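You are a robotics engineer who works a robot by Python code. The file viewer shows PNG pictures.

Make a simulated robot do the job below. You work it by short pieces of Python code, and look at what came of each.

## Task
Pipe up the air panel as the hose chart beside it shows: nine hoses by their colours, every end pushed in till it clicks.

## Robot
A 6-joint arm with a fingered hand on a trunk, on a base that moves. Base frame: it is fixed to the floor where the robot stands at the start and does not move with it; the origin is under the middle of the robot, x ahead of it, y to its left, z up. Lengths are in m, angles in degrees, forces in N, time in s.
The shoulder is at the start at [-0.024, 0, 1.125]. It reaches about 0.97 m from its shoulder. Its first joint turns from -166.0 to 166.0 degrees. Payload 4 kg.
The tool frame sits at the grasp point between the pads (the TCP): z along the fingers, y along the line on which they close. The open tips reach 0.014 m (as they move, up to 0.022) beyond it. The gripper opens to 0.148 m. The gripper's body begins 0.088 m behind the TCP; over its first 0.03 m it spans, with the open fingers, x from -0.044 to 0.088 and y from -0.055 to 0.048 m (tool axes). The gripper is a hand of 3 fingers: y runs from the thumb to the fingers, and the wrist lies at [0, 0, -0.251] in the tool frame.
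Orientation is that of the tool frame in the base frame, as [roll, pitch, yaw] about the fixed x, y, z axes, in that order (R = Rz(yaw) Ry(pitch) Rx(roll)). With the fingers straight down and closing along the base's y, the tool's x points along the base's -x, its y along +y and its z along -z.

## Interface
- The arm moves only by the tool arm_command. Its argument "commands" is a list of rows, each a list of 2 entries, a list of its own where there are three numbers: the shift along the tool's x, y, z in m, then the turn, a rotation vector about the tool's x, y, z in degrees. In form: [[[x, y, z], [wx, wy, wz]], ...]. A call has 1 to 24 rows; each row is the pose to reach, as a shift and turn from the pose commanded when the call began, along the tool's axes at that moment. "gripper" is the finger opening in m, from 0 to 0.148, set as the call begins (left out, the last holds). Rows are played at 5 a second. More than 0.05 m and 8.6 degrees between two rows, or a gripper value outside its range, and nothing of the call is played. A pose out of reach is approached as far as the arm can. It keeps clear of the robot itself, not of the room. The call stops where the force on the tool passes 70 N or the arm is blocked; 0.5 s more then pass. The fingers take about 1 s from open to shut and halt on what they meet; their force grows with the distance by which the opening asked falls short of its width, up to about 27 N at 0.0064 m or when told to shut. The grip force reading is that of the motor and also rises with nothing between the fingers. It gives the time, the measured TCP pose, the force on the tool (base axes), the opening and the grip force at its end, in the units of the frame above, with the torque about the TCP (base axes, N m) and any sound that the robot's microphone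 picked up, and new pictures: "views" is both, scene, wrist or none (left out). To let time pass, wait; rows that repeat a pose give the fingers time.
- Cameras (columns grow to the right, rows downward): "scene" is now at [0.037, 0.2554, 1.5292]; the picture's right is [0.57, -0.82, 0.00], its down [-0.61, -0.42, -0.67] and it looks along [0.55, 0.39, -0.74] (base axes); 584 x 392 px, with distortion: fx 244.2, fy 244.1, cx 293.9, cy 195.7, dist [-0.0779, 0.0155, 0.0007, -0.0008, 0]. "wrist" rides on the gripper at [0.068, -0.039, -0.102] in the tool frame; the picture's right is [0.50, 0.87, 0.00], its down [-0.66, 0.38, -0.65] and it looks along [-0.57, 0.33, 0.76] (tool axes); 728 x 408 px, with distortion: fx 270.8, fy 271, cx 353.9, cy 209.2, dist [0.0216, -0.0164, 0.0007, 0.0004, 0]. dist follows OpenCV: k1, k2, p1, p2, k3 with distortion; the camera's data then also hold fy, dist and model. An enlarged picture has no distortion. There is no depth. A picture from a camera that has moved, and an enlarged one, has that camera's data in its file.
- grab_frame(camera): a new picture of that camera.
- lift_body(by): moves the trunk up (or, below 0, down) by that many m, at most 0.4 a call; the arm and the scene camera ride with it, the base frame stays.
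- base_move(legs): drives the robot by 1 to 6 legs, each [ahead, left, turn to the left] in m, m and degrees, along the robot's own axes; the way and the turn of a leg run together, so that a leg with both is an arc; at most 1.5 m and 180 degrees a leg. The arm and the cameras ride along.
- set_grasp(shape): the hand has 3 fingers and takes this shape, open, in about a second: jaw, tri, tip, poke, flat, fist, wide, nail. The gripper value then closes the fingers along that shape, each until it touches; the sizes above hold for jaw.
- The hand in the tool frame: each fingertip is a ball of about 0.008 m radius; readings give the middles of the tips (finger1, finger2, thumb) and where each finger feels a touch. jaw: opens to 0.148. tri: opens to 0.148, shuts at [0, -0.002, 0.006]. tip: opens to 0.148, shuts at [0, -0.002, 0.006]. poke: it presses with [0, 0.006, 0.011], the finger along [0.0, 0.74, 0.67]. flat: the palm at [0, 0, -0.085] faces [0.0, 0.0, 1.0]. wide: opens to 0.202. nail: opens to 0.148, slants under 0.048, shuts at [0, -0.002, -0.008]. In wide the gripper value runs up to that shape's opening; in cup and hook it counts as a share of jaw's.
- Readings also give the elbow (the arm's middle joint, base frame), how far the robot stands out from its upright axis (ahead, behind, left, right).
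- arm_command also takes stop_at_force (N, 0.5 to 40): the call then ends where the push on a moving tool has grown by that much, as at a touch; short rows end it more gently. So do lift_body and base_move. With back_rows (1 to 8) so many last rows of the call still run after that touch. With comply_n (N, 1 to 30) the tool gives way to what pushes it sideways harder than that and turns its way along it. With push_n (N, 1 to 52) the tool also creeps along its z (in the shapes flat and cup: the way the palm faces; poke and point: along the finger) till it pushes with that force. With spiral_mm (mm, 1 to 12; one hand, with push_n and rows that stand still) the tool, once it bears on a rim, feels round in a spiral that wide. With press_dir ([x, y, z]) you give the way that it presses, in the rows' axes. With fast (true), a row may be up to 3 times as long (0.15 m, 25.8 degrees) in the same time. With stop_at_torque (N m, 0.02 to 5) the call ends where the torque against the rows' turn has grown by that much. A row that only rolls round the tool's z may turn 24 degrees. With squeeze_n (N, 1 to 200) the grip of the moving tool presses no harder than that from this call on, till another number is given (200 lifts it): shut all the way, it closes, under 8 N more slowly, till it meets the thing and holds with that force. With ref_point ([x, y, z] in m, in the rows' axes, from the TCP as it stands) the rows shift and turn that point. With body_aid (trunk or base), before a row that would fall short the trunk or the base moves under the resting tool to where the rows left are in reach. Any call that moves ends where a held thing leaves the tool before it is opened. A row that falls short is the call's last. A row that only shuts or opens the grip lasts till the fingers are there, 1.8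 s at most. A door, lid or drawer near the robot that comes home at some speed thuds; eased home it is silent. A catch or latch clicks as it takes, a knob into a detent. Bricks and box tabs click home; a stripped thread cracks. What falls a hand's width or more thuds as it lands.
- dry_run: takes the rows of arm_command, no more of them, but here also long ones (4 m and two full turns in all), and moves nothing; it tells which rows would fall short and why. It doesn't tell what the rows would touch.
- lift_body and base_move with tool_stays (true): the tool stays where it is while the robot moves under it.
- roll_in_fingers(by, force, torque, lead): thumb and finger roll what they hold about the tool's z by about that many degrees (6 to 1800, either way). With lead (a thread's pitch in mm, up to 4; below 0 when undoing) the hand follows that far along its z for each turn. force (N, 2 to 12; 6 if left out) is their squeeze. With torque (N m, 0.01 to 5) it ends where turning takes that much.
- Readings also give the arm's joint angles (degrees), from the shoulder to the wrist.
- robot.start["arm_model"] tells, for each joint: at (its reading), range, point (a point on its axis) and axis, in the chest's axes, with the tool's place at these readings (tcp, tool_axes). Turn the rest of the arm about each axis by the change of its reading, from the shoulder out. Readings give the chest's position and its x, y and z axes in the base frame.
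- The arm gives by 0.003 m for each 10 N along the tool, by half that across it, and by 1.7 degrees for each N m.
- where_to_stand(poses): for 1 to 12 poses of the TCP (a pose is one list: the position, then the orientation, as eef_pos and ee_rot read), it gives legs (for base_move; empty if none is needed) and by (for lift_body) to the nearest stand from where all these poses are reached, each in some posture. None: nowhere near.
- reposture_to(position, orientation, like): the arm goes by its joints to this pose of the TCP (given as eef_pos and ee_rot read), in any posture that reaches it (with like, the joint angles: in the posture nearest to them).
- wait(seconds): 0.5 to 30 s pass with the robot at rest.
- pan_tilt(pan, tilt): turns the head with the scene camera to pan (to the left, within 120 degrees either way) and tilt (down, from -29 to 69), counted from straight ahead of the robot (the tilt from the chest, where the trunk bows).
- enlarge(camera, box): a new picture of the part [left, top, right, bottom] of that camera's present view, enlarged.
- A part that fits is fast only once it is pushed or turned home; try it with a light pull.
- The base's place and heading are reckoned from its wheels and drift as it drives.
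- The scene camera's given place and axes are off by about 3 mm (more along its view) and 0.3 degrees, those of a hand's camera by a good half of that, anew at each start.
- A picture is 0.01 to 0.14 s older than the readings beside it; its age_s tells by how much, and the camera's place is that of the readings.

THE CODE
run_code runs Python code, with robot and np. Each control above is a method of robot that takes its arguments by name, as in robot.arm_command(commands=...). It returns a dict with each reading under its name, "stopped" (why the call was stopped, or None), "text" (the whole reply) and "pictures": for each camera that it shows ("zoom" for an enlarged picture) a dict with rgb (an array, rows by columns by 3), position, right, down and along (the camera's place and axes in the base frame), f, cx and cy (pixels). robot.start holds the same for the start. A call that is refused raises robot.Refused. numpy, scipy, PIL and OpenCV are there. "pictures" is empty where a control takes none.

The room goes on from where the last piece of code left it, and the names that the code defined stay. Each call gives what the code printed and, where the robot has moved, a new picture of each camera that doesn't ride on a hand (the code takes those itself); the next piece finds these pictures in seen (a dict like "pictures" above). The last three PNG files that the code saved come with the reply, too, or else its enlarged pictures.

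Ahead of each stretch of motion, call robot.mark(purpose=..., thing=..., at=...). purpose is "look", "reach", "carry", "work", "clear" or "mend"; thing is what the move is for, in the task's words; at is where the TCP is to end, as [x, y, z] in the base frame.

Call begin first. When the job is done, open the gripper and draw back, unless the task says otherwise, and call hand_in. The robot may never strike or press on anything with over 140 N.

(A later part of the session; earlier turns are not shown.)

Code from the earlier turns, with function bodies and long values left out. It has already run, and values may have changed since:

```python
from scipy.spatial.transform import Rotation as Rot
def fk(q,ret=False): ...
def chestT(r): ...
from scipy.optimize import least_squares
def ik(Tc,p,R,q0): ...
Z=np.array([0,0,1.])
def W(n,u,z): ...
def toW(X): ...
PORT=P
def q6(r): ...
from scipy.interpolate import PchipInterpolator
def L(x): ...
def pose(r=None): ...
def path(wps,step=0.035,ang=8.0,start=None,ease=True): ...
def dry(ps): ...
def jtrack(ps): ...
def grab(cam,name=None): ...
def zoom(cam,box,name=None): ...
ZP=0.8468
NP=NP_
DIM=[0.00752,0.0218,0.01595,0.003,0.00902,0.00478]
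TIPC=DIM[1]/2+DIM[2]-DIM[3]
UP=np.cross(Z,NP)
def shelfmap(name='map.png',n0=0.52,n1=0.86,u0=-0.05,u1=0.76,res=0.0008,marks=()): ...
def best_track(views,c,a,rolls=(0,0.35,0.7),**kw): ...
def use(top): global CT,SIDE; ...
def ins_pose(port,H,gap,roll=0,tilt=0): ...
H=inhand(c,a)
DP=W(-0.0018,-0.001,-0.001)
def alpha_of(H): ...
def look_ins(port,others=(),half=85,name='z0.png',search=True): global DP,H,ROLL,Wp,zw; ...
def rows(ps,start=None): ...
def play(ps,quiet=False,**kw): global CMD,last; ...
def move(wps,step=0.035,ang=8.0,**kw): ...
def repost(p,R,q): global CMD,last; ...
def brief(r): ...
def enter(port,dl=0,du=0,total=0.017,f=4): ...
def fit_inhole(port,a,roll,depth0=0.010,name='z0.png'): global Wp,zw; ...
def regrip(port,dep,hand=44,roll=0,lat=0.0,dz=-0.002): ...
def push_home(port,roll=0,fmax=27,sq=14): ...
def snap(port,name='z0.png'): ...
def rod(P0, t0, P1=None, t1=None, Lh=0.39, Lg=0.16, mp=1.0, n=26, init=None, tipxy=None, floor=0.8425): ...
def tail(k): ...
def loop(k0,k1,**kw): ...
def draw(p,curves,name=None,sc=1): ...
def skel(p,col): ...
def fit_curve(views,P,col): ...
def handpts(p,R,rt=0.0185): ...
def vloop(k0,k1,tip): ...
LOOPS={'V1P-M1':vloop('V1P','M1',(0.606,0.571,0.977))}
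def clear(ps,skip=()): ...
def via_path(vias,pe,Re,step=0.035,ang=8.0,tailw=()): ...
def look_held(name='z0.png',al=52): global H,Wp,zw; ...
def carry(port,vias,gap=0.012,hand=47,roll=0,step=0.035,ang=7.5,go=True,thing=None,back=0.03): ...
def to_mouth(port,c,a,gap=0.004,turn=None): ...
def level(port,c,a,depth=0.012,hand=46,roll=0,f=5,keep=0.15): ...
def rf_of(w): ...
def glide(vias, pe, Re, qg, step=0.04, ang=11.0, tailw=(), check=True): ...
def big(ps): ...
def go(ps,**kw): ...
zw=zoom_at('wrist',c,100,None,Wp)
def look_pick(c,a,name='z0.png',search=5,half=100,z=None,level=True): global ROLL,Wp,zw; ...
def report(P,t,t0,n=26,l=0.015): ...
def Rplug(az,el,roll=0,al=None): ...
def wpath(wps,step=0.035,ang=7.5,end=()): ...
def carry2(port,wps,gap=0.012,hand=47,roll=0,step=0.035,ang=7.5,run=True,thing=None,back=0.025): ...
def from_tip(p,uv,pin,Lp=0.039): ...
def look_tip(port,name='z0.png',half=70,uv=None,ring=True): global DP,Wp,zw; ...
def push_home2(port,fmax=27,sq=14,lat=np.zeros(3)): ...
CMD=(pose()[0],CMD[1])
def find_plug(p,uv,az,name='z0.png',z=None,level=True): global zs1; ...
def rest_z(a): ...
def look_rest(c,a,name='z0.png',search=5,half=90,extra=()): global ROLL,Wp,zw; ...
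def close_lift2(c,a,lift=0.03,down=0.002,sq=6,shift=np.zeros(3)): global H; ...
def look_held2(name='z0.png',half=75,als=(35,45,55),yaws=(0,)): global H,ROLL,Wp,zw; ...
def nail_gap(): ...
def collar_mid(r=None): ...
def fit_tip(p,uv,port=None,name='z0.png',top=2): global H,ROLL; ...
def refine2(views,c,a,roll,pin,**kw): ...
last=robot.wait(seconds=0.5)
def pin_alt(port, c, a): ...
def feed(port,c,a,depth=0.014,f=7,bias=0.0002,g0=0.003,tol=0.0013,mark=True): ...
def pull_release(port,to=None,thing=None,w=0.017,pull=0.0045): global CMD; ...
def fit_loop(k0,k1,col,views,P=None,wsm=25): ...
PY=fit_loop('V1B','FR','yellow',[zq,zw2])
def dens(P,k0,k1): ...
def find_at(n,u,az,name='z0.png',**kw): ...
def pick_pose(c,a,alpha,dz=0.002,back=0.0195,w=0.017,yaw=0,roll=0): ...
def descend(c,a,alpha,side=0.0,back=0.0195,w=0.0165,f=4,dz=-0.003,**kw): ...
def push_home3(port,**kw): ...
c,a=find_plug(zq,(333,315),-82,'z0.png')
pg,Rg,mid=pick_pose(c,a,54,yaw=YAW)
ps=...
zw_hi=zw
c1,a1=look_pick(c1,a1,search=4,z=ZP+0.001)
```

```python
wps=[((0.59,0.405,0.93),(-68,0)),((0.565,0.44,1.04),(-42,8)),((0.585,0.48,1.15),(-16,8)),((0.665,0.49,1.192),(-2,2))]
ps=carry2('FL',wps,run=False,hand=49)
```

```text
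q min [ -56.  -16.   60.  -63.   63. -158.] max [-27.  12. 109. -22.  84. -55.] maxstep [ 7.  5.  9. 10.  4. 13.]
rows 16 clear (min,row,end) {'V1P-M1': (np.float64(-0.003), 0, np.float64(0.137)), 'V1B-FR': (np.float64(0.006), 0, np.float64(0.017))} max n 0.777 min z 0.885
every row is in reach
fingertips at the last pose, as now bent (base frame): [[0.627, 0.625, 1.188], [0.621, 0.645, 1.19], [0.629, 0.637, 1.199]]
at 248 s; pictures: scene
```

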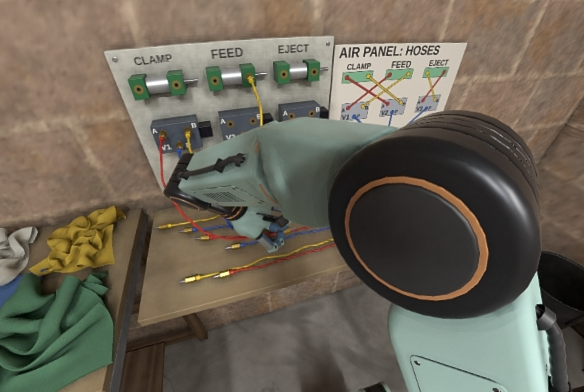

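```python
ps=carry2('FL',wps,hand=49,thing='red hose, second end, to FEED left'); print(last['fingertips'],last.get('touch'),nail_gap())
c3,a3=look_tip('FL'); pin_alt('FL',c3,a3); Sp=grab('scene'); zoom('scene',[130,70,370,231],'z1.png');
```

```text
q min [ -56.  -16.   60.  -63.   63. -158.] max [-27.  12. 109. -22.  84. -55.] maxstep [ 7.  5.  9. 10.  4. 13.]
rows 16 clear (min,row,end) {'V1P-M1': (np.float64(-0.003), 0, np.float64(0.137)), 'V1B-FR': (np.float64(0.006), 0, np.float64(0.017))} max n 0.777 min z 0.885
t 251.8 tcp [0.7531 0.4874 1.1853] F [-0.1  0.2  0.2] w 0.0038 grip 6.8 q [ -27.    4.   60.  -21.   63. -158.] 
    off cmd mm [ 1.4 -2.  -1.4] deg [-0.   0.2 -0.2]
[[0.0098, 0.0058, -0.0067], [-0.0103, 0.0031, -0.0078], [-0.0001, -0.0073, -0.011]] [[0.0042, 0.0058, -0.0015], [-0.0038, 0.0046, -0.0012], [0.0004, -0.0009, -0.0049]] 0.008095060222135471
panel offset mm [-2.7  0.8 -0.9] [('FL', 72)] rms 0.04
plug [0.7638 0.4877 1.1838] az -0.8 el -0.7 roll 57.0 n 133 med 0.39 score 89.0 pin along -15.4 off 1.1 tip gap 0.0097 left -0.0041 up -0.002
plug [0.7638 0.4877 1.1839] az -0.9 el -0.7 roll 57.0 n 132 med 0.43 score 88.0 pin along -15.3 off 1.1 tip gap 0.0098 left -0.0042 up -0.0019
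tips C,A,B (along,side,up) mm [[-13.1, -0.7, 14.3], [-18.6, -11.1, 2.1], [-19.3, 9.0, 4.9]] alpha 46.5
touch [[-13.4, -1.2, 5.5], [-15.6, -5.2, -1.6], [-15.2, 2.9, -1.0]]
by touch: scale 0.995 tip gap 0.0101 left -0.0044 up -0.0015
at 252 s; pictures: scene, w.png, z0.png, z1.png
```

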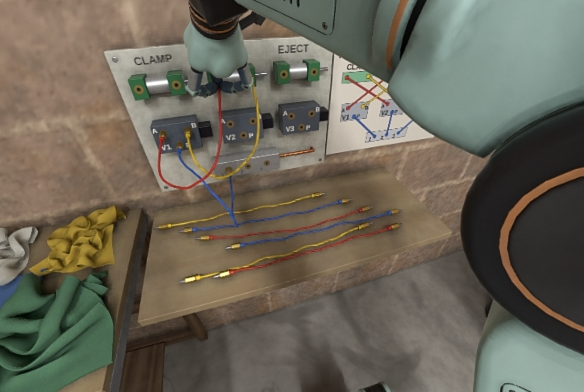

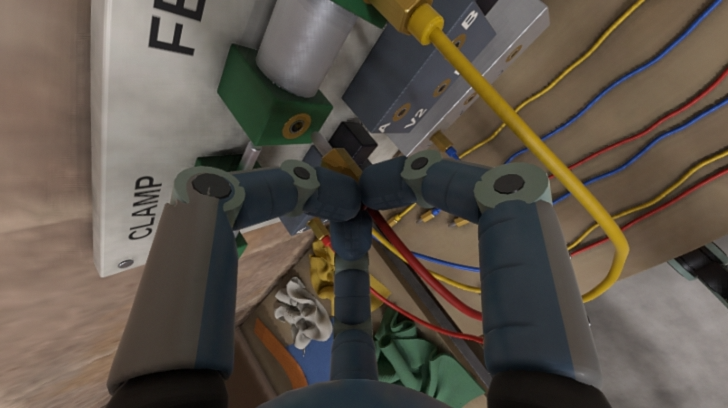

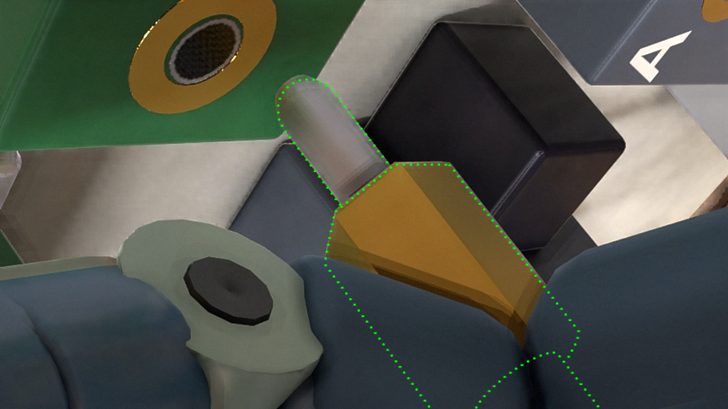

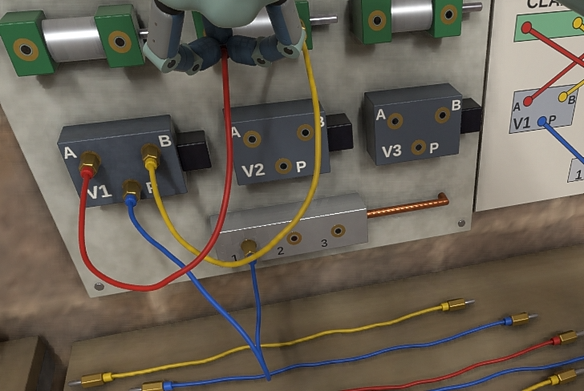

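```python
def finish(port,c,a,to,thing,**kw):
    c,a=feed(port,c,a,**kw); d=(c+a*TIPC-(PORT[port]+DP))@NP+DIM[3]
    if d<0.008: print('shallow',d); snap(port,'z0.png'); return False
    if not push_home3(port): print('no snap'); return False
    pull_release(port,to=to,thing=thing); return True
ok=finish('FL',c3,a3,W(0.72,0.48,1.245),'red hose end in FEED left')
Sp=grab('scene'); zq=zoom('scene',[130,70,370,231],'z2.png'); Wp=grab('wrist','w.png')
```

```text
tip gap 0.0028 left 0.0001 up 0.0022
t 254.6 tcp [0.7738 0.4923 1.1877] F [-6.7 -0.3 -0.9] w 0.0033 grip 7.1 q [ -26.    8.   53.  -20.   66. -160.] 
    off cmd mm [-1.5 -0.6  0.5] deg [ 0.1  0.2 -0.2]
tip gap -0.011 left 0.0011 up 0.0004
[[0.0098, 0.0058, -0.0067], [-0.0103, 0.0046, -0.0076], [0.0005, -0.0059, -0.0107]] [[0.0057, 0.005, -0.0006], [-0.0033, 0.0048, -0.0024], [-0.0018, -0.0014, -0.0066]]
collar off axis mm [-0.  -0.8  1.3]
t 256.7 tcp [0.7838 0.4908 1.188 ] F [-16.5  -2.1  -3.9] w 0.0046 grip 13.5 q [ -25.   11.   49.  -20.   67. -161.] | stopped in row 7: the held thing left the tool; the commande
   !! heard: snap
    off cmd mm [0. 0. 0.] deg [0. 0. 0.]
touch vs port [[-0.0219, -0.0056, -0.001], [-0.0218, 0.005, 0.0007]] [[0.0098, 0.0076, -0.007], [-0.0104, 0.0054, -0.0077], [-0.0005, -0.003, -0.0128]]
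t 257.8 tcp [0.7799 0.4933 1.1863] F [ 6.3 -2.1  0.4] w 0.0034 grip 13.9 q [ -26.    9.   52.  -20.   66. -160.] 
    off cmd mm [ 8.   2.4 -1.7] deg [ 0.  -0.2 -0. ]
pull N 6.3 touch [[-0.0245, -0.002, -0.0011], [-0.0245, 0.0054, -0.0], [-0.0245, 0.0024, 0.0052]]
t 259.5 tcp [0.7251 0.4807 1.2439] F [-0.1 -0.6  0.3] w 0.0206 grip 0.0 q [ -29.    4.   50.  -22.   74. -160.] 
    off cmd mm [ 5.1  0.7 -1.1] deg [ 0.  -0.3  0.1]
at 259 s; pictures: scene, z1.png, z2.png, w.png
```

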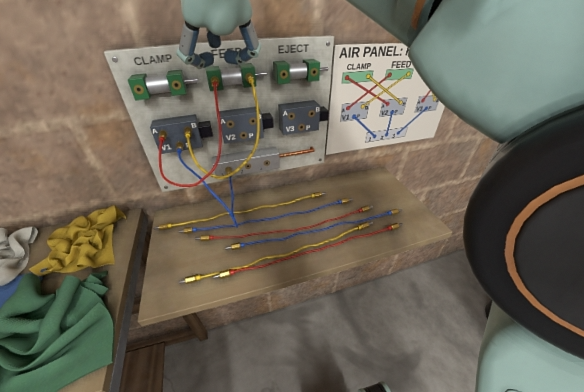

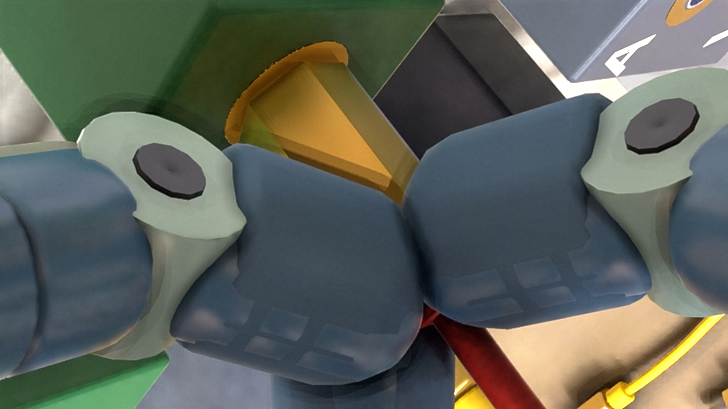

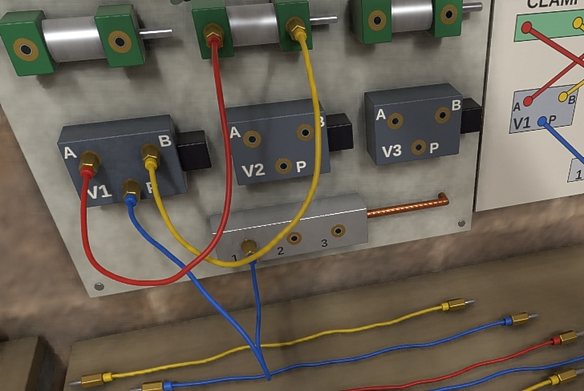

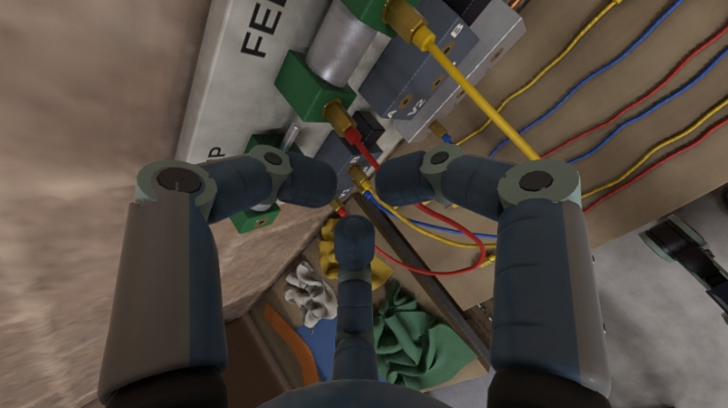

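```python
zq=zoom('scene',[130,70,370,231]); zq2=zoom('scene',[150,130,300,231]); zw2=zoom('wrist',[280,20,600,310]); zw2['cam']='w'
PR=fit_loop('V1A','FL','red',[zq,zw2]); PY=fit_loop('V1B','FR','yellow',[zq,zw2],P=PY); print(PR[::3].round(3),PY[::3].round(3))
LOOPS['V1A-FL']=dens(PR,'V1A','FL'); LOOPS['V1B-FR']=dens(PY,'V1B','FR')
cv=[(PR,(0,255,255)),(PY,(255,0,0)),(LOOPS['V1P-M1'][::3],(0,255,0))]
draw(zq,cv,'z0.png'); draw(zw2,cv,'z1.png'); shelfmap('z2.png')
```

```text
[[0.773 0.62  1.09 ]
 [0.73  0.624 1.08 ]
 [0.687 0.619 1.066]
 [0.652 0.593 1.057]
 [0.637 0.553 1.064]
 [0.646 0.518 1.091]
 [0.671 0.502 1.125]
 [0.704 0.499 1.156]
 [0.744 0.496 1.178]] [[0.773 0.568 1.09 ]
 [0.729 0.565 1.081]
 [0.687 0.554 1.068]
 [0.652 0.528 1.061]
 [0.635 0.488 1.073]
 [0.641 0.452 1.1  ]
 [0.666 0.433 1.132]
 [0.702 0.427 1.159]
 [0.743 0.423 1.179]]
at 259 s; pictures: z0.png, z1.png, z2.png
```

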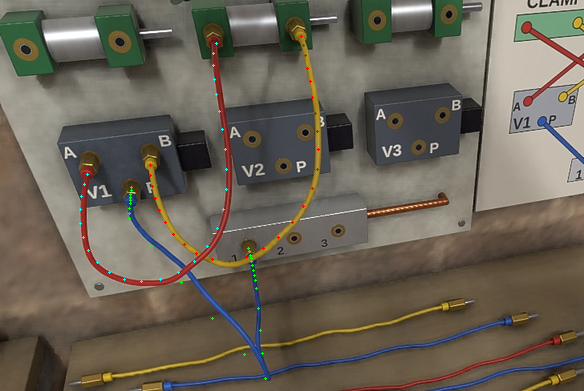

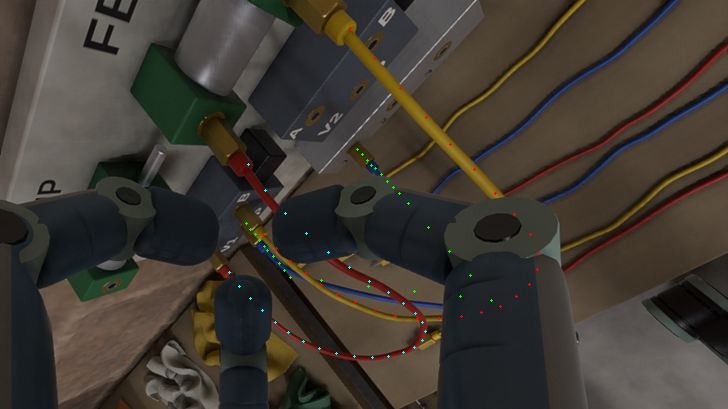

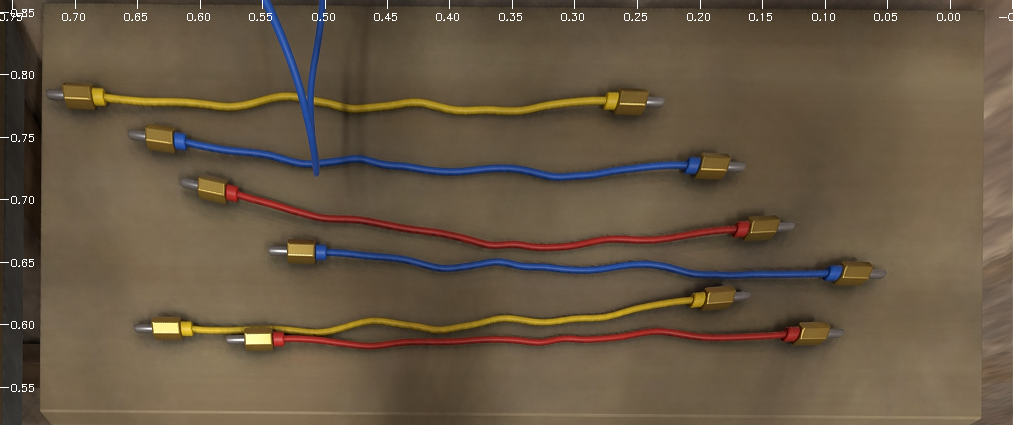

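```python
BOX=[]
for v in ('V1','V2','V3'):
    uc=toW(PORT[v+'P'])[1]; BOX+=[((0.802,uc-0.044,1.04),(0.85,uc+0.044,1.108)),((0.81,uc-0.068,1.06),(0.85,uc-0.044,1.09))]
for k in ('CL','CR','FL','FR','EL','ER'):
    uc=toW(PORT[k])[1]; BOX.append(((0.802,uc-0.015,1.166),(0.85,uc+0.015,1.206)))
BOX+=[((0.802,0.368,0.953),(0.85,0.53,0.99)),((0.815,0.23,0.965),(0.85,0.37,0.978)),((0.838,0.2,0.92),(0.86,0.72,1.27)),((0.857,-1,0),(0.9,1,2))]
def boxclear(ps):
    m=[]
    for p,R in ps:
        X,r=handpts(p,R,0.012); m.append(min((np.linalg.norm(np.maximum(np.maximum(np.array(lo)-X,X-np.array(hi)),0),axis=1)-r).min() for lo,hi in BOX))
    return round(min(m),3)
def loopclear(ps):
    out={}
    for k,P in LOOPS.items():
        out[k]=round(float(min((np.linalg.norm(X[:,None]-P[None],axis=2)-r[:,None]).min()-0.003 for X,r in [handpts(p,R,0.012) for p,R in ps])),3)
    return out
H0=(H[0].copy(),H[1].copy()); print(H0)
def scan(port,rolls,tops=('thumb','f1')):
    global H
    for top in tops:
        use(top); Q=np.eye(3) if top=='thumb' else Rot.from_euler('z',120,degrees=True).as_matrix(); Hh=(Q@H0[0],Q@H0[1])
        for roll in rolls:
            ps=[ins_pose(PORT[port],Hh,g,roll=roll) for g in (0.04,0.02,0,-0.017)]
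            q,e=ik(chestT(last),*ps[-1],np.array([-20,5,80,-20-roll*0.8,55,(-160+roll*1.6) if top=='thumb' else 80+roll*1.6]))
            print(port,top,roll,'box',boxclear(ps),loopclear(ps),q.round(),round(e,3))
    use('thumb')
scan('M2',(0,30,45,60),('thumb',)); scan('V2P',(30,45,60,75,90),('thumb',)); scan('V2B',(45,60,75,90,105),('thumb',)); scan('V2A',(60,75,90,105,120),('thumb',))
```

```text
(array([ 0.0005, -0.0068,  0.0084]), array([ 0.0912, -0.7195,  0.6885]))
M2 thumb 0 box -0.002 {'V1P-M1': 0.002, 'V1B-FR': -0.039, 'V1A-FL': 0.019} [ -17.    4.   94.  -25.   27. -152.] 0.0
M2 thumb 30 box -0.0 {'V1P-M1': 0.016, 'V1B-FR': 0.026, 'V1A-FL': 0.077} [  -5.    3.  101. -120.  -24.  -37.] 0.0
M2 thumb 45 box 0.001 {'V1P-M1': 0.024, 'V1B-FR': 0.052, 'V1A-FL': 0.079} [  0.   5. 104. -92. -34. -55.] 0.0
M2 thumb 60 box -0.004 {'V1P-M1': 0.032, 'V1B-FR': 0.058, 'V1A-FL': 0.083} [  4.   8. 107. -76. -46. -62.] 0.0
V2P thumb 30 box -0.005 {'V1P-M1': 0.09, 'V1B-FR': -0.014, 'V1A-FL': 0.019} [  -5.   -0.   91.   40.   32. -195.] 0.0
V2P thumb 45 box -0.005 {'V1P-M1': 0.086, 'V1B-FR': -0.008, 'V1A-FL': 0.024} [   1.    1.   95.   69.   37. -213.] 0.0
V2P thumb 60 box -0.005 {'V1P-M1': 0.076, 'V1B-FR': -0.001, 'V1A-FL': 0.033} [  4.   2. 100. -89. -45. -44.] 0.0
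V2P thumb 75 box -0.005 {'V1P-M1': 0.067, 'V1B-FR': 0.005, 'V1A-FL': 0.044} [  6.   5. 104. -73. -55. -49.] 0.0
V2P thumb 90 box -0.005 {'V1P-M1': 0.058, 'V1B-FR': 0.009, 'V1A-FL': 0.054} [  6.   9. 107. -60. -65. -51.] 0.0
V2B thumb 45 box 0.002 {'V1P-M1': 0.126, 'V1B-FR': -0.01, 'V1A-FL': 0.042} [   4.   -0.   91.   65.   42. -208.] 0.0
V2B thumb 60 box 0.003 {'V1P-M1': 0.117, 'V1B-FR': -0.01, 'V1A-FL': 0.052} [  8.   1.  96. -94. -49. -37.] 0.0
V2B thumb 75 box 0.0 {'V1P-M1': 0.108, 'V1B-FR': -0.004, 'V1A-FL': 0.06} [ 10.   4. 100. -78. -57. -42.] 0.0
V2B thumb 90 box -0.001 {'V1P-M1': 0.097, 'V1B-FR': 0.006, 'V1A-FL': 0.068} [ 10.   7. 104. -64. -66. -44.] 0.0
V2B thumb 105 box -0.0 {'V1P-M1': 0.085, 'V1B-FR': 0.016, 'V1A-FL': 0.075} [  8.  10. 108. -52. -75. -44.] 0.0
V2A thumb 60 box -0.004 {'V1P-M1': 0.086, 'V1B-FR': -0.008, 'V1A-FL': 0.001} [  0.   1.  96. -94. -41. -36.] 0.0
V2A thumb 75 box -0.005 {'V1P-M1': 0.074, 'V1B-FR': -0.009, 'V1A-FL': 0.01} [  2.   3. 101. -75. -50. -44.] 0.0
V2A thumb 90 box -0.005 {'V1P-M1': 0.062, 'V1B-FR': -0.012, 'V1A-FL': 0.019} [  3.   6. 105. -60. -60. -48.] 0.0
V2A thumb 105 box -0.005 {'V1P-M1': 0.055, 'V1B-FR': -0.005, 'V1A-FL': 0.027} [  1.  10. 108. -47. -70. -48.] 0.0
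V2A thumb 120 box -0.006 {'V1P-M1': 0.053, 'V1B-FR': -0.001, 'V1A-FL': 0.035} [  -2.   14.  110. -216.   80.  134.] 0.0
at 259 s; pictures: none, as the robot has not moved
```

```python
Sp=grab('scene'); c,a=find_at(0.725,0.187,-92,'z1.png')
YAW=8; pg,Rg,mid=pick_pose(c,a,53,yaw=YAW)
ps=glide([((0.705,0.36,1.25),0.2),((0.705,0.24,1.12),0.55),((0.72,0.195,0.94),0.97)],pg+Z*0.03,Rg,[0,20,80,-41,70,-72],ang=7.5,step=0.04); print(boxclear(ps+[(pg,Rg)]))
robot.mark(purpose='reach',thing='blue hose, first end',at=L(pg))
go(ps,gripper=0.017)
c1,a1=look_pick(c,a)
```

```text
plug [0.7241 0.1936 0.8468] az -91.7 el 0.0 roll 1.0 n 159 med 0.44 score 103.0
q end [ -4.  20.  82. -41.  69. -75.] 0.0
q min [ -27.    0.   45.  -41.   69. -160.] max [ -3.  20.  82. -18.  85. -75.] maxstep [ 5.  4.  7.  4.  4. 11.]
rows 15 clear (min,row,end) {'V1P-M1': (np.float64(0.136), 14, np.float64(0.136)), 'V1B-FR': (np.float64(0.028), 12, np.float64(0.044)), 'V1A-FL': (np.float64(0.069), 0, np.float64(0.101))} max n 0.78 min z 0.87
0.043
t 263.0 tcp [0.7243 0.2038 0.8776] F [0.6 0.1 0.3] w 0.017 grip 0.1 q [ -5.  20.  82. -41.  69. -75.] 
    off cmd mm [-0.9  2.1  0.2] deg [0.  0.  0.1]
plug [0.7237 0.1951 0.8468] az -92.2 el 0.0 roll 18.0 n 158 med 0.27 score 116.0
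tips C,A,B (along,side,up) mm [[-1.0, 0.9, 47.1], [-17.8, -15.5, 32.7], [-22.1, 11.2, 32.9]] alpha 53.5
touch [None, None, None]
at 263 s; pictures: scene, z1.png, w.png, z0.png
```

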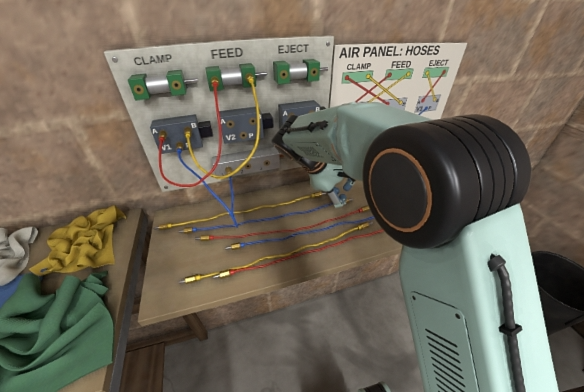

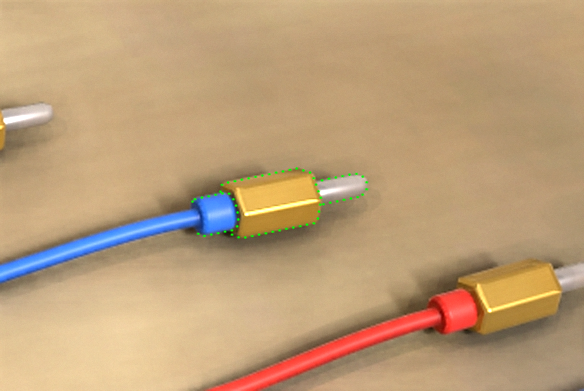

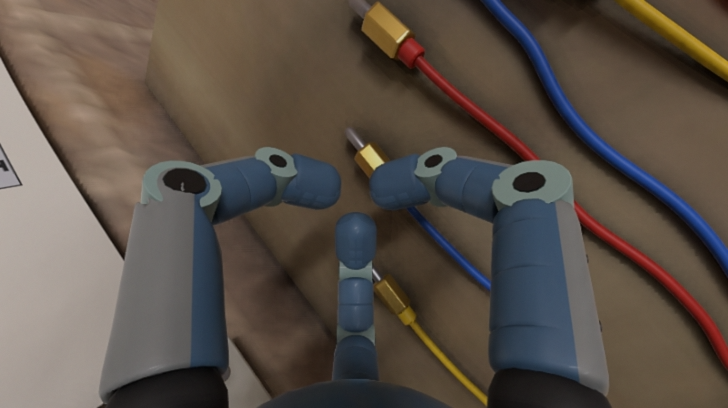

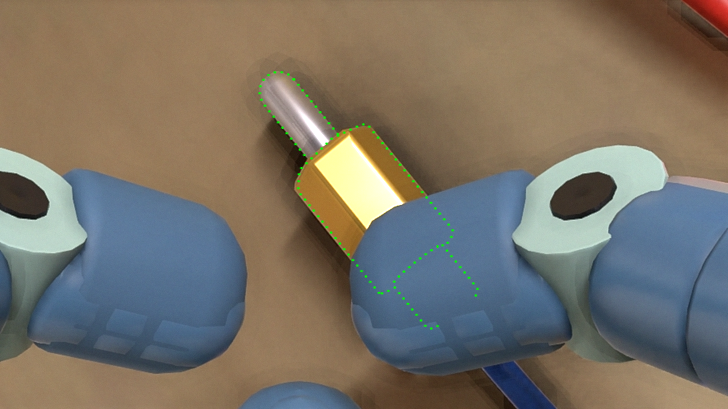

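```python
descend(c1,a1,53,yaw=5,back=0.0195)
c1,a1=look_pick(c1,a1,search=4)
```

```text
t 265.1 tcp [0.7255 0.2033 0.8491] F [ 1.4 -0.   0. ] w 0.017 grip 0.0 q [ -4.  23.  82. -41.  69. -71.] | stopped in row 7: the force on the tool changed by as much a
    off cmd mm [0.4 1.2 0. ] deg [0.1 0.1 0.3]
tips C,A,B (along,side,up) mm [[-0.5, 2.4, 18.6], [-18.3, -13.1, 4.4], [-21.0, 13.7, 4.3]] alpha 53.3
touch [None, None, [-57.1, 43.1, 5.7]]
plug [0.7237 0.1956 0.8468] az -92.2 el -0.0 roll 16.0 n 221 med 0.34 score 145.0
tips C,A,B (along,side,up) mm [[-0.1, 2.3, 18.6], [-17.8, -13.2, 4.4], [-20.5, 13.7, 4.3]] alpha 53.2
touch [None, None, [-56.7, 43.0, 5.7]]
at 265 s; pictures: scene, w.png, z0.png
```

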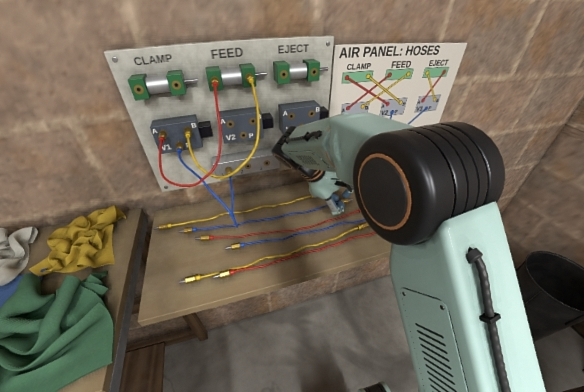

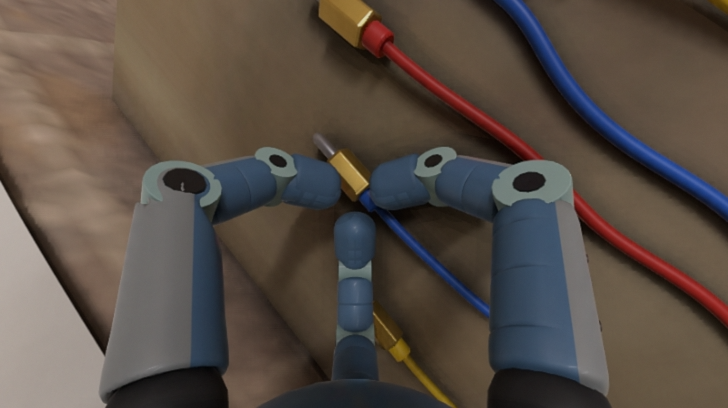

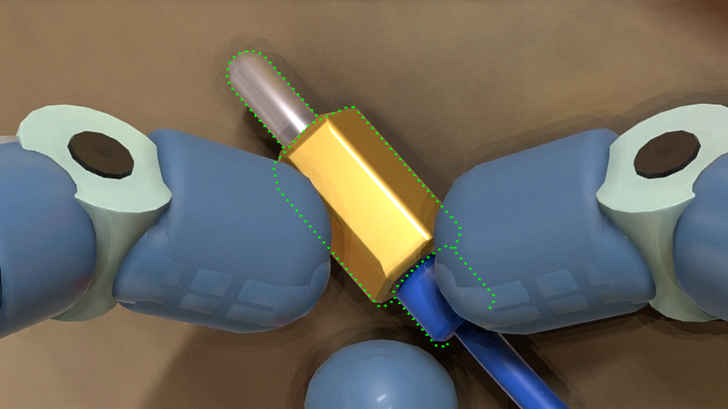

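```python
close_lift2(c1,a1,sq=7); print(nail_gap())
c2,a2=look_held2()
def jglide(wps,step=0.035,ang=7.5,check=True):
    # wps: (p,R,qguess); wrist joints run smoothly between the postures, the first three joints hold the TCP on its spline
    Tc=chestT(last); p_,R_=CMD; q0,_=ik(Tc,p_,R_,q6(last)); Q=[q0]; Ps=[toW(p_)]; Rs=[R_]
    for p,R,qg in wps:
        q,e=ik(Tc,p,R,np.array(qg,float) if qg is not None else Q[-1]); Q.append(q); Ps.append(toW(p)); Rs.append(R)
        if check: print('  wp',toW(p).round(3),q.round(),round(e,4))
    c=[0]
    for i in range(len(wps)): c.append(c[-1]+max(np.linalg.norm(Ps[i+1]-Ps[i])/step,np.degrees(Rot.from_matrix(Rs[i+1]@Rs[i].T).magnitude())/ang,np.abs(Q[i+1]-Q[i]).max()/14,1e-3))
    fP=PchipInterpolator(c,np.array(Ps)); fQ=PchipInterpolator(c,np.array(Q)); n=int(np.ceil(c[-1]+1))
    while True:
        wt=np.ones(n); wt[0]=wt[-1]=0.5; ps=[]; qs=[]
        for x in np.minimum(np.cumsum(wt)/wt.sum()*c[-1],c[-1]):
            q=fQ(x); p=W(*fP(x)); s=least_squares(lambda y:((Tc@fk(np.r_[y,q[3:]]))[:3,3]-p)*100,q[:3]); q=np.r_[s.x,q[3:]]; ps.append((p,(Tc@fk(q))[:3,:3])); qs.append(q)
        ps[-1]=(np.array(wps[-1][0]),wps[-1][1])
        if not big(ps): break
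        n+=1
    jglide.Q=np.array(qs)
    if check: print('rows',len(ps),'j5',jglide.Q[:,4].round().tolist(),'box',boxclear(ps),loopclear(ps))
    return ps
def ins_end(port,roll,hand,qg,gap=0.012,back=0.03):
    pe,Re=ins_pose(PORT[port]+DP,H,gap,roll=roll,tilt=float(np.clip(alpha_of(H)-hand,0,7))); return [(pe-NP*back,Re,qg),(pe,Re,qg)]
def PW(p,o,qg=None): return (W(*p),Rplug(*o),qg)
wA=[PW((0.725,0.15,1.03),(-80,15)),PW((0.73,0.11,1.20),(-68,30)),PW((0.74,0.11,1.275),(-55,32))]
wB=[PW((0.735,0.17,1.21),(-40,25)),(W(0.70,0.36,1.02),ins_end('M2',45,42,None)[0][1],[0,0,110,-92,-30,-55])]+ins_end('M2',45,42,[0,5,104,-92,-34,-55])
ps=jglide(wA+wB); dry(ps)
```

```text
t 266.1 tcp [0.7242 0.2034 0.8479] F [-0.1  0.4  3.3] w 0.0091 grip 6.1 q [ -4.  23.  82. -41.  69. -71.] 
    off cmd mm [-0.9  1.3  0.8] deg [0.2 0.  0.2]
tips C,A,B (along,side,up) mm [[-5.0, -0.0, 15.7], [-16.9, -11.7, 3.4], [-17.7, 9.2, 4.1]] alpha 53.3
touch [[-3.9, -1.9, 6.5], [-13.1, -6.3, -0.4], [-14.8, 3.2, -1.6]]
t 267.4 tcp [0.725  0.2038 0.8785] F [-1.3  0.2  0.3] w 0.0081 grip 4.7 q [ -4.  21.  80. -40.  72. -74.] 
    off cmd mm [-0.1  1.7 -0.1] deg [0.2 0.  0.2]
[[0.0113, 0.0062, -0.0078], [-0.0097, 0.0049, -0.009], [0.0002, -0.011, -0.01]] [[0.005, 0.0058, -0.0026], [-0.0035, 0.0062, -0.0031], [0.0051, -0.0047, -0.0021]]
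0.008524083528450434
plug [0.7259 0.1946 0.8766] az -90.4 el -9.1 roll 18.0 n 157 med 0.29 score 106.0 pin along -15.6 off 2.2 
plug [0.7259 0.1945 0.8766] az -90.5 el -9.0 roll 18.0 n 157 med 0.3 score 106.0 pin along -15.7 off 2.2 
tips C,A,B (along,side,up) mm [[-9.0, -1.1, 15.2], [-18.7, -12.8, 1.3], [-19.9, 8.1, 3.1]] alpha 44.2
touch [[-7.4, -5.9, 5.2], [-15.0, -6.3, -2.0], [-16.2, 2.1, -1.9]]
  wp [0.725 0.15  1.03 ] [ -6.  14.  79. -64.  79. -77.] 0.0
  wp [0.73 0.11 1.2 ] [ -3.   4.  76. -77.  71. -91.] 0.0
  wp [0.74  0.11  1.275] [   0.   -1.   72.  -72.   57. -105.] 0.0
  wp [0.735 0.17  1.21 ] [  -2.   -9.   89.  -65.   44. -107.] 0.0
  wp [0.7  0.36 1.02] [ 14. -10. 117. -94. -44. -55.] 0.0
  wp [0.722 0.45  0.969] [ -2.  -4. 119. -76. -29. -71.] 0.0
  wp [0.752 0.45  0.969] [ -2.  -0. 113. -78. -29. -67.] 0.0
rows 33 j5 [73.0, 75.0, 77.0, 78.0, 79.0, 79.0, 79.0, 78.0, 76.0, 74.0, 72.0, 70.0, 64.0, 58.0, 53.0, 49.0, 44.0, 38.0, 30.0, 20.0, 10.0, -1.0, -12.0, -22.0, -31.0, -37.0, -42.0, -44.0, -41.0, -35.0, -30.0, -29.0, -29.0] box 0.029 {'V1P-M1': 0.021, 'V1B-FR': 0.001, 'V1A-FL': 0.071}
would fall short: row 12, 13, 14, 15, 16, 17, 18 (row 12: the arm can't take that pose from this posture; short by 0.03 m and 10.0 degrees; another posture of the arm reaches the last pose; with body_aid the robot looks for a place from which the rows are in reach)
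fingertips at the last pose, as now bent (base frame): [[0.631, 0.59, 0.962], [0.627, 0.604, 0.978], [0.641, 0.591, 0.98]]
at 267 s; pictures: scene, w.png, z0.png
```

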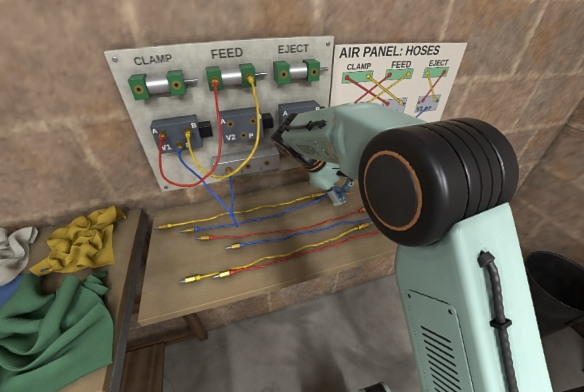

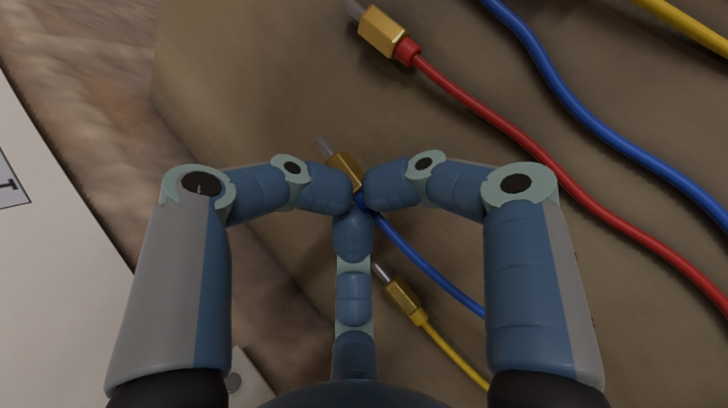

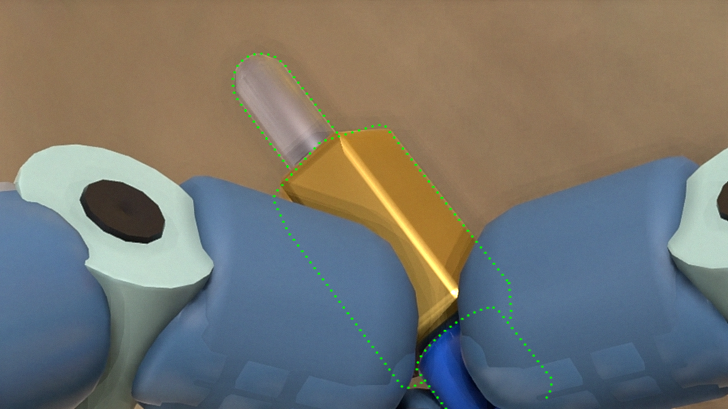

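```python
def dry2(ps): print(robot.dry_run(commands=rows(ps))['text'].split('\n')[0])
dry2([ps[5],ps[10],ps[13],ps[16]]+ps[17:33])
Tc=chestT(last); Qd=jglide.Q
fine=[]
for s in np.linspace(19,24,16):
    q=np.array([np.interp(s,np.arange(len(Qd)),Qd[:,j]) for j in range(6)]); T=Tc@fk(q); fine.append((T[:3,3],T[:3,:3]))
dry2([ps[5],ps[10],ps[13],ps[16]]+fine+[ps[27],ps[32]])
```

```text
every row is in reach
every row is in reach
at 267 s; pictures: scene
```

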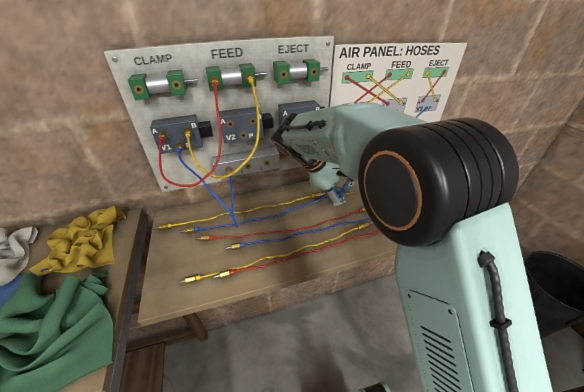

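```python
print([loopclear([x])['V1B-FR'] for x in ps])
robot.mark(purpose='carry',thing='blue hose, first end, to manifold port 2',at=L(ps[-1][0]+NP*0.028))
play(ps[:14]); 
if not last['stopped']: play(ps[14:]+[ps[-1]])
print(last['fingertips'],last.get('touch'),nail_gap())
c3,a3=look_tip('M2'); pin_alt('M2',c3,a3); Sp=grab('scene'); zoom('scene',[150,110,450,311],'z1.png');
```

```text
[0.038, 0.025, 0.013, 0.005, 0.001, 0.004, 0.013, 0.028, 0.044, 0.063, 0.084, 0.11, 0.148, 0.178, 0.184, 0.175, 0.16, 0.15, 0.14, 0.127, 0.116, 0.105, 0.096, 0.089, 0.082, 0.075, 0.069, 0.063, 0.056, 0.052, 0.053, 0.05, 0.051]
t 270.6 tcp [0.7418 0.1126 1.2769] F [-0.5 -0.5 -0.6] w 0.0081 grip 5.1 q [  -0.   -0.   71.  -72.   58. -105.] 
    off cmd mm [1.9 2.6 2.6] deg [0.2 0.2 0.1]
t 275.1 tcp [0.753  0.4513 0.97  ] F [-0.4 -0.8  0.5] w 0.006 grip 6.6 q [ -2.  -0. 113. -79. -29. -67.] 
    off cmd mm [1.2 1.5 0.7] deg [ 0.2  0.1 -0. ]
[[0.0112, 0.0036, -0.0085], [-0.0099, 0.0043, -0.0087], [0.0002, -0.0083, -0.0099]] [[0.0035, 0.0049, -0.0029], [-0.0045, 0.0058, -0.0032], [-0.0006, -0.0028, -0.0034]] 0.008056053624449132
panel offset mm [-2.   0.6  0.9] [('M2', 72)] rms 0.03
plug [0.7602 0.4465 0.971 ] az -21.4 el 6.1 roll 15.0 n 40 med 0.65 score 19.0 pin along -14.2 off 0.4 tip gap 0.0155 left -0.0116 up 0.0011
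plug [0.7602 0.4465 0.971 ] az -21.8 el 6.0 roll 17.0 n 41 med 0.89 score 19.0 pin along -14.2 off 0.2 tip gap 0.0155 left -0.0118 up 0.0011
tips C,A,B (along,side,up) mm [[-5.9, 0.9, 11.2], [-12.9, -11.6, 3.5], [-18.4, 8.8, 4.7]] alpha 62.4
touch [[-7.8, 1.8, 3.0], [-13.2, -3.4, -1.5], [-15.9, 4.2, -1.2]]
by touch: scale 1.002 tip gap 0.0153 left -0.0114 up 0.0011
at 275 s; pictures: scene, w.png, z0.png, z1.png
```

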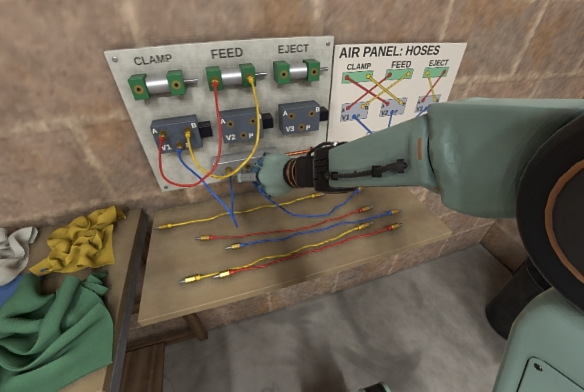

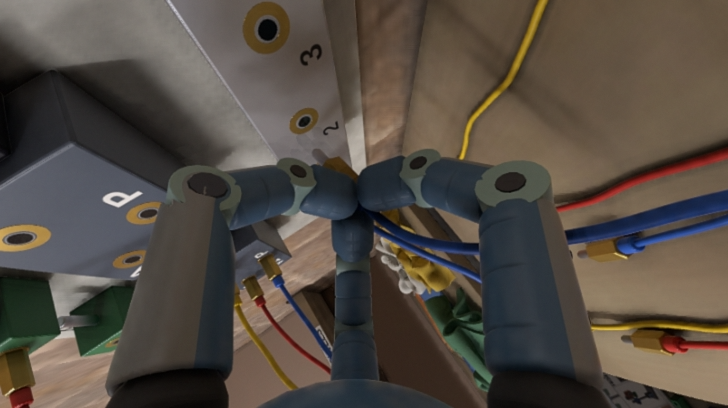

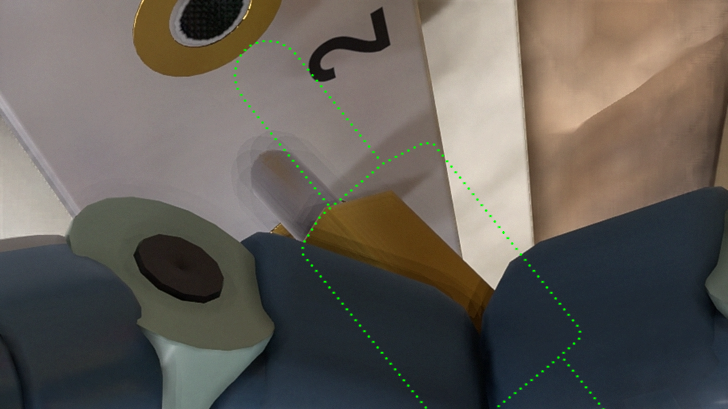

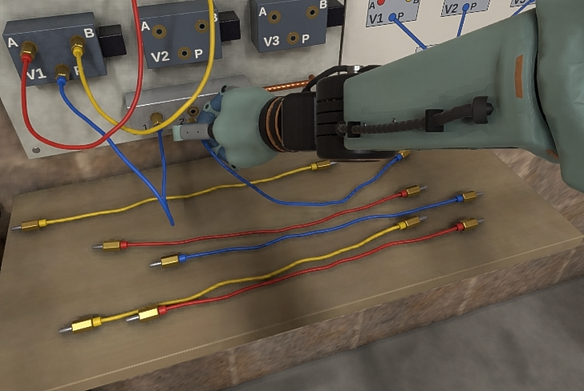

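```python
c3,a3=fit_tip(zw,(276,174),'M2',top=4); pin_alt('M2',c3,a3);
```

```text
plug [0.7641 0.4558 0.973 ] az 10.2 el 5.2 roll 33.0 n 71 med 0.13 score 63.0 pin along -17.6 off 1.9 tip gap 0.0104 left 0.0105 up 0.0028
plug [0.764  0.4557 0.973 ] az 10.2 el 5.2 roll 33.0 n 72 med 0.15 score 63.0 pin along -17.5 off 1.9 tip gap 0.0105 left 0.0104 up 0.0028
plug [0.7641 0.4557 0.973 ] az 10.3 el 5.1 roll 33.0 n 70 med 0.14 score 62.0 pin along -17.6 off 1.9 tip gap 0.0105 left 0.0105 up 0.0028
plug [0.7641 0.4557 0.973 ] az 10.3 el 5.1 roll 33.0 n 70 med 0.14 score 62.0 pin along -17.6 off 1.9 tip gap 0.0105 left 0.0105 up 0.0028
tips C,A,B (along,side,up) mm [[-14.5, -3.1, 12.9], [-22.2, -13.0, 2.5], [-19.9, 8.0, 2.4]] alpha 38.8
touch [[-12.7, -2.4, 4.6], [-17.6, -5.8, -1.9], [-17.3, 2.3, -2.2]]
by touch: scale 0.995 tip gap 0.0108 left 0.0099 up 0.0029
at 275 s; pictures: z0.png
```

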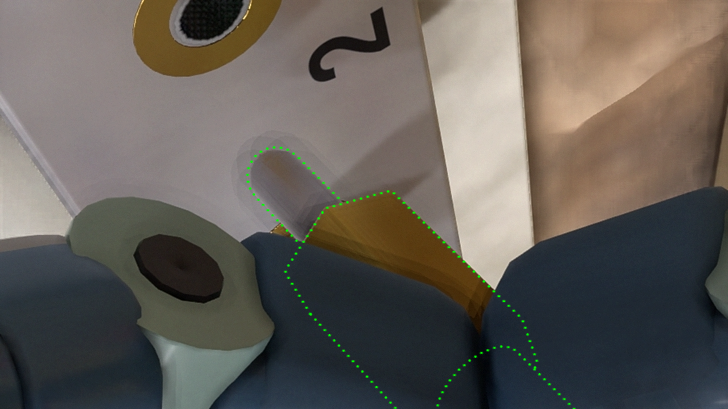

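```python
def square(port,roll,hand=42,gap=0.007,part=1.0):
    pe,Re=ins_pose(PORT[port]+DP,H,gap,roll=roll,tilt=float(np.clip(alpha_of(H)-hand,0,7))); p_,R_=CMD; pm,Rm_=pose()
    pe=pe+(p_-pm)*0.6; ps=path([(pe,Re)],step=0.006,ang=4.5,start=CMD); jtrack(ps); print('box',boxclear([(pe+NP*(gap+0.017),Re)]))
    robot.mark(purpose='work',thing=f'hose end into port {port}',at=L(pe+NP*(gap+0.016))); play(ps)
square('M2',52)
c4,a4=look_tip('M2'); pin_alt('M2',c4,a4);
```

```text
q min [ -5.  -1. 114. -78. -28. -66.] max [ -2.  -0. 114. -74. -21. -57.] maxstep [1. 0. 0. 1. 2. 3.]
box 0.005
t 276.5 tcp [0.7532 0.4472 0.9711] F [-0.  -1.1 -0.7] w 0.0046 grip 5.1 q [ -5.  -2. 114. -75. -21. -57.] 
    off cmd mm [-1.2  0.6  1.4] deg [-0.1 -0.1 -0.1]
panel offset mm [-1.   0.  -0.4] [('M2', 72)] rms 0.02
plug [0.7668 0.4499 0.9718] az 5.3 el 1.4 roll 28.0 n 80 med 0.23 score 65.0 pin along -18.7 off 0.1 tip gap 0.0084 left 0.0032 up 0.0013
plug [0.7668 0.4499 0.9718] az 5.4 el 1.4 roll 28.0 n 79 med 0.24 score 64.0 pin along -18.7 off 0.1 tip gap 0.0084 left 0.0033 up 0.0013
tips C,A,B (along,side,up) mm [[-17.3, -1.1, 13.3], [-24.9, -11.0, 2.7], [-20.1, 10.8, 2.9]] alpha 36.2
touch [[-17.6, -0.9, 4.5], [-19.7, -4.4, -1.4], [-17.2, 4.3, -1.1]]
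by touch: scale 0.995 tip gap 0.0089 left 0.0026 up 0.0013
at 276 s; pictures: scene, w.png, z0.png
```

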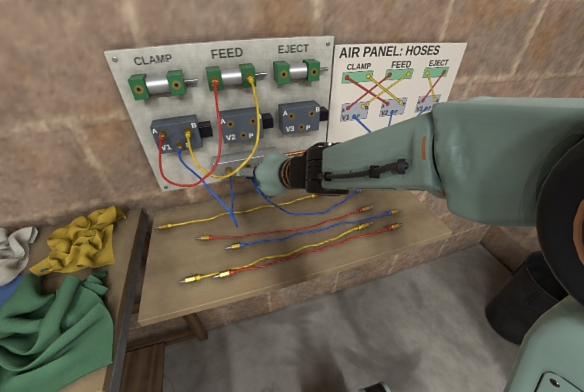

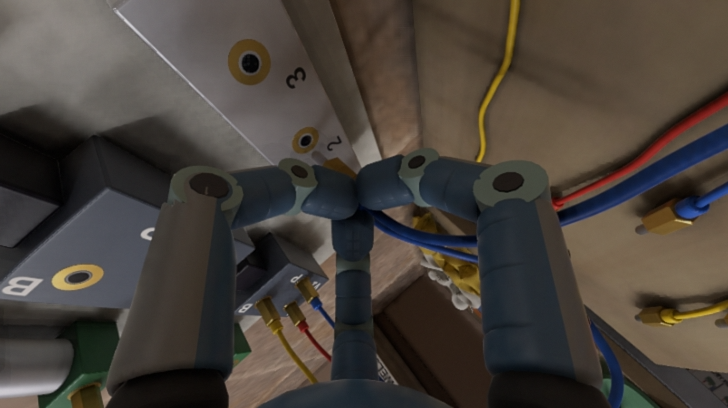

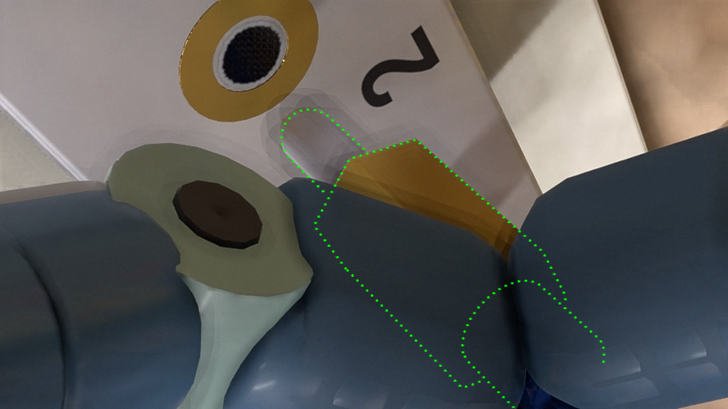

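```python
ok=finish('M2',c4-UP*0.0003,a4,W(0.725,0.405,1.005),'blue hose end in manifold port 2')
Sp=grab('scene'); zq=zoom('scene',[150,110,450,311],'z2.png'); Wp=grab('wrist','w.png')
```

```text
tip gap 0.0021 left 0.0023 up -0.0011
tip gap 0.0021 left -0.0007 up 0.0012
t 280.2 tcp [0.7739 0.4466 0.9698] F [-3.2 -0.   1. ] w 0.0039 grip 6.8 q [ -4.   1. 110. -78. -21. -54.] | stopped in row 7: the force on the tool changed by as much a
    off cmd mm [-0.5  2.1  0.1] deg [-0.1 -0.2 -0. ]
tip gap -0.0124 left 0.0028 up 0.0
[[0.0107, 0.0038, -0.0083], [-0.0092, 0.0044, -0.0091], [-0.0006, -0.0059, -0.0099]] [[0.0054, 0.0049, -0.0035], [-0.0041, 0.0063, -0.0024], [0.0006, -0.0014, -0.0037]]
collar off axis mm [-0.  -1.4 -2. ]
t 282.5 tcp [0.7818 0.4472 0.9714] F [-10.8   1.4   0.1] w 0.0032 grip 13.7 q [ -4.   2. 108. -81. -21. -51.] | stopped in row 7: the force on the tool changed by as much a
   !! heard: snap
    off cmd mm [0.  2.  0.5] deg [-0.2 -0.   0.5]
touch vs port [[-0.0245, -0.0039, -0.0058], [-0.026, 0.0033, 0.0017], [-0.0259, -0.0026, 0.0021]] [[0.0121, 0.0044, -0.0083], [-0.0091, 0.0072, -0.0077], [-0.0004, -0.0041, -0.011]]
t 283.4 tcp [0.7797 0.4461 0.9702] F [ 4.6  0.3 -0.8] w 0.0016 grip 13.8 q [ -4.   2. 109. -78. -21. -53.] 
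    off cmd mm [ 7.4  0.9 -0.7] deg [ 0.2 -0.   0.1]
pull N 4.6 touch [[-0.0251, -0.0042, -0.0061], [-0.0265, 0.0012, 0.0007], [-0.0258, -0.0046, 0.0011]]
t 285.1 tcp [0.7283 0.405  1.005 ] F [-0.3 -0.4 -0.2] w 0.021 grip 0.1 q [  2.  -8. 116. -88. -27. -44.] 
    off cmd mm [3.3 0.  0. ] deg [ 0.3 -0.1  0. ]
at 285 s; pictures: scene, z1.png, z2.png, w.png
```

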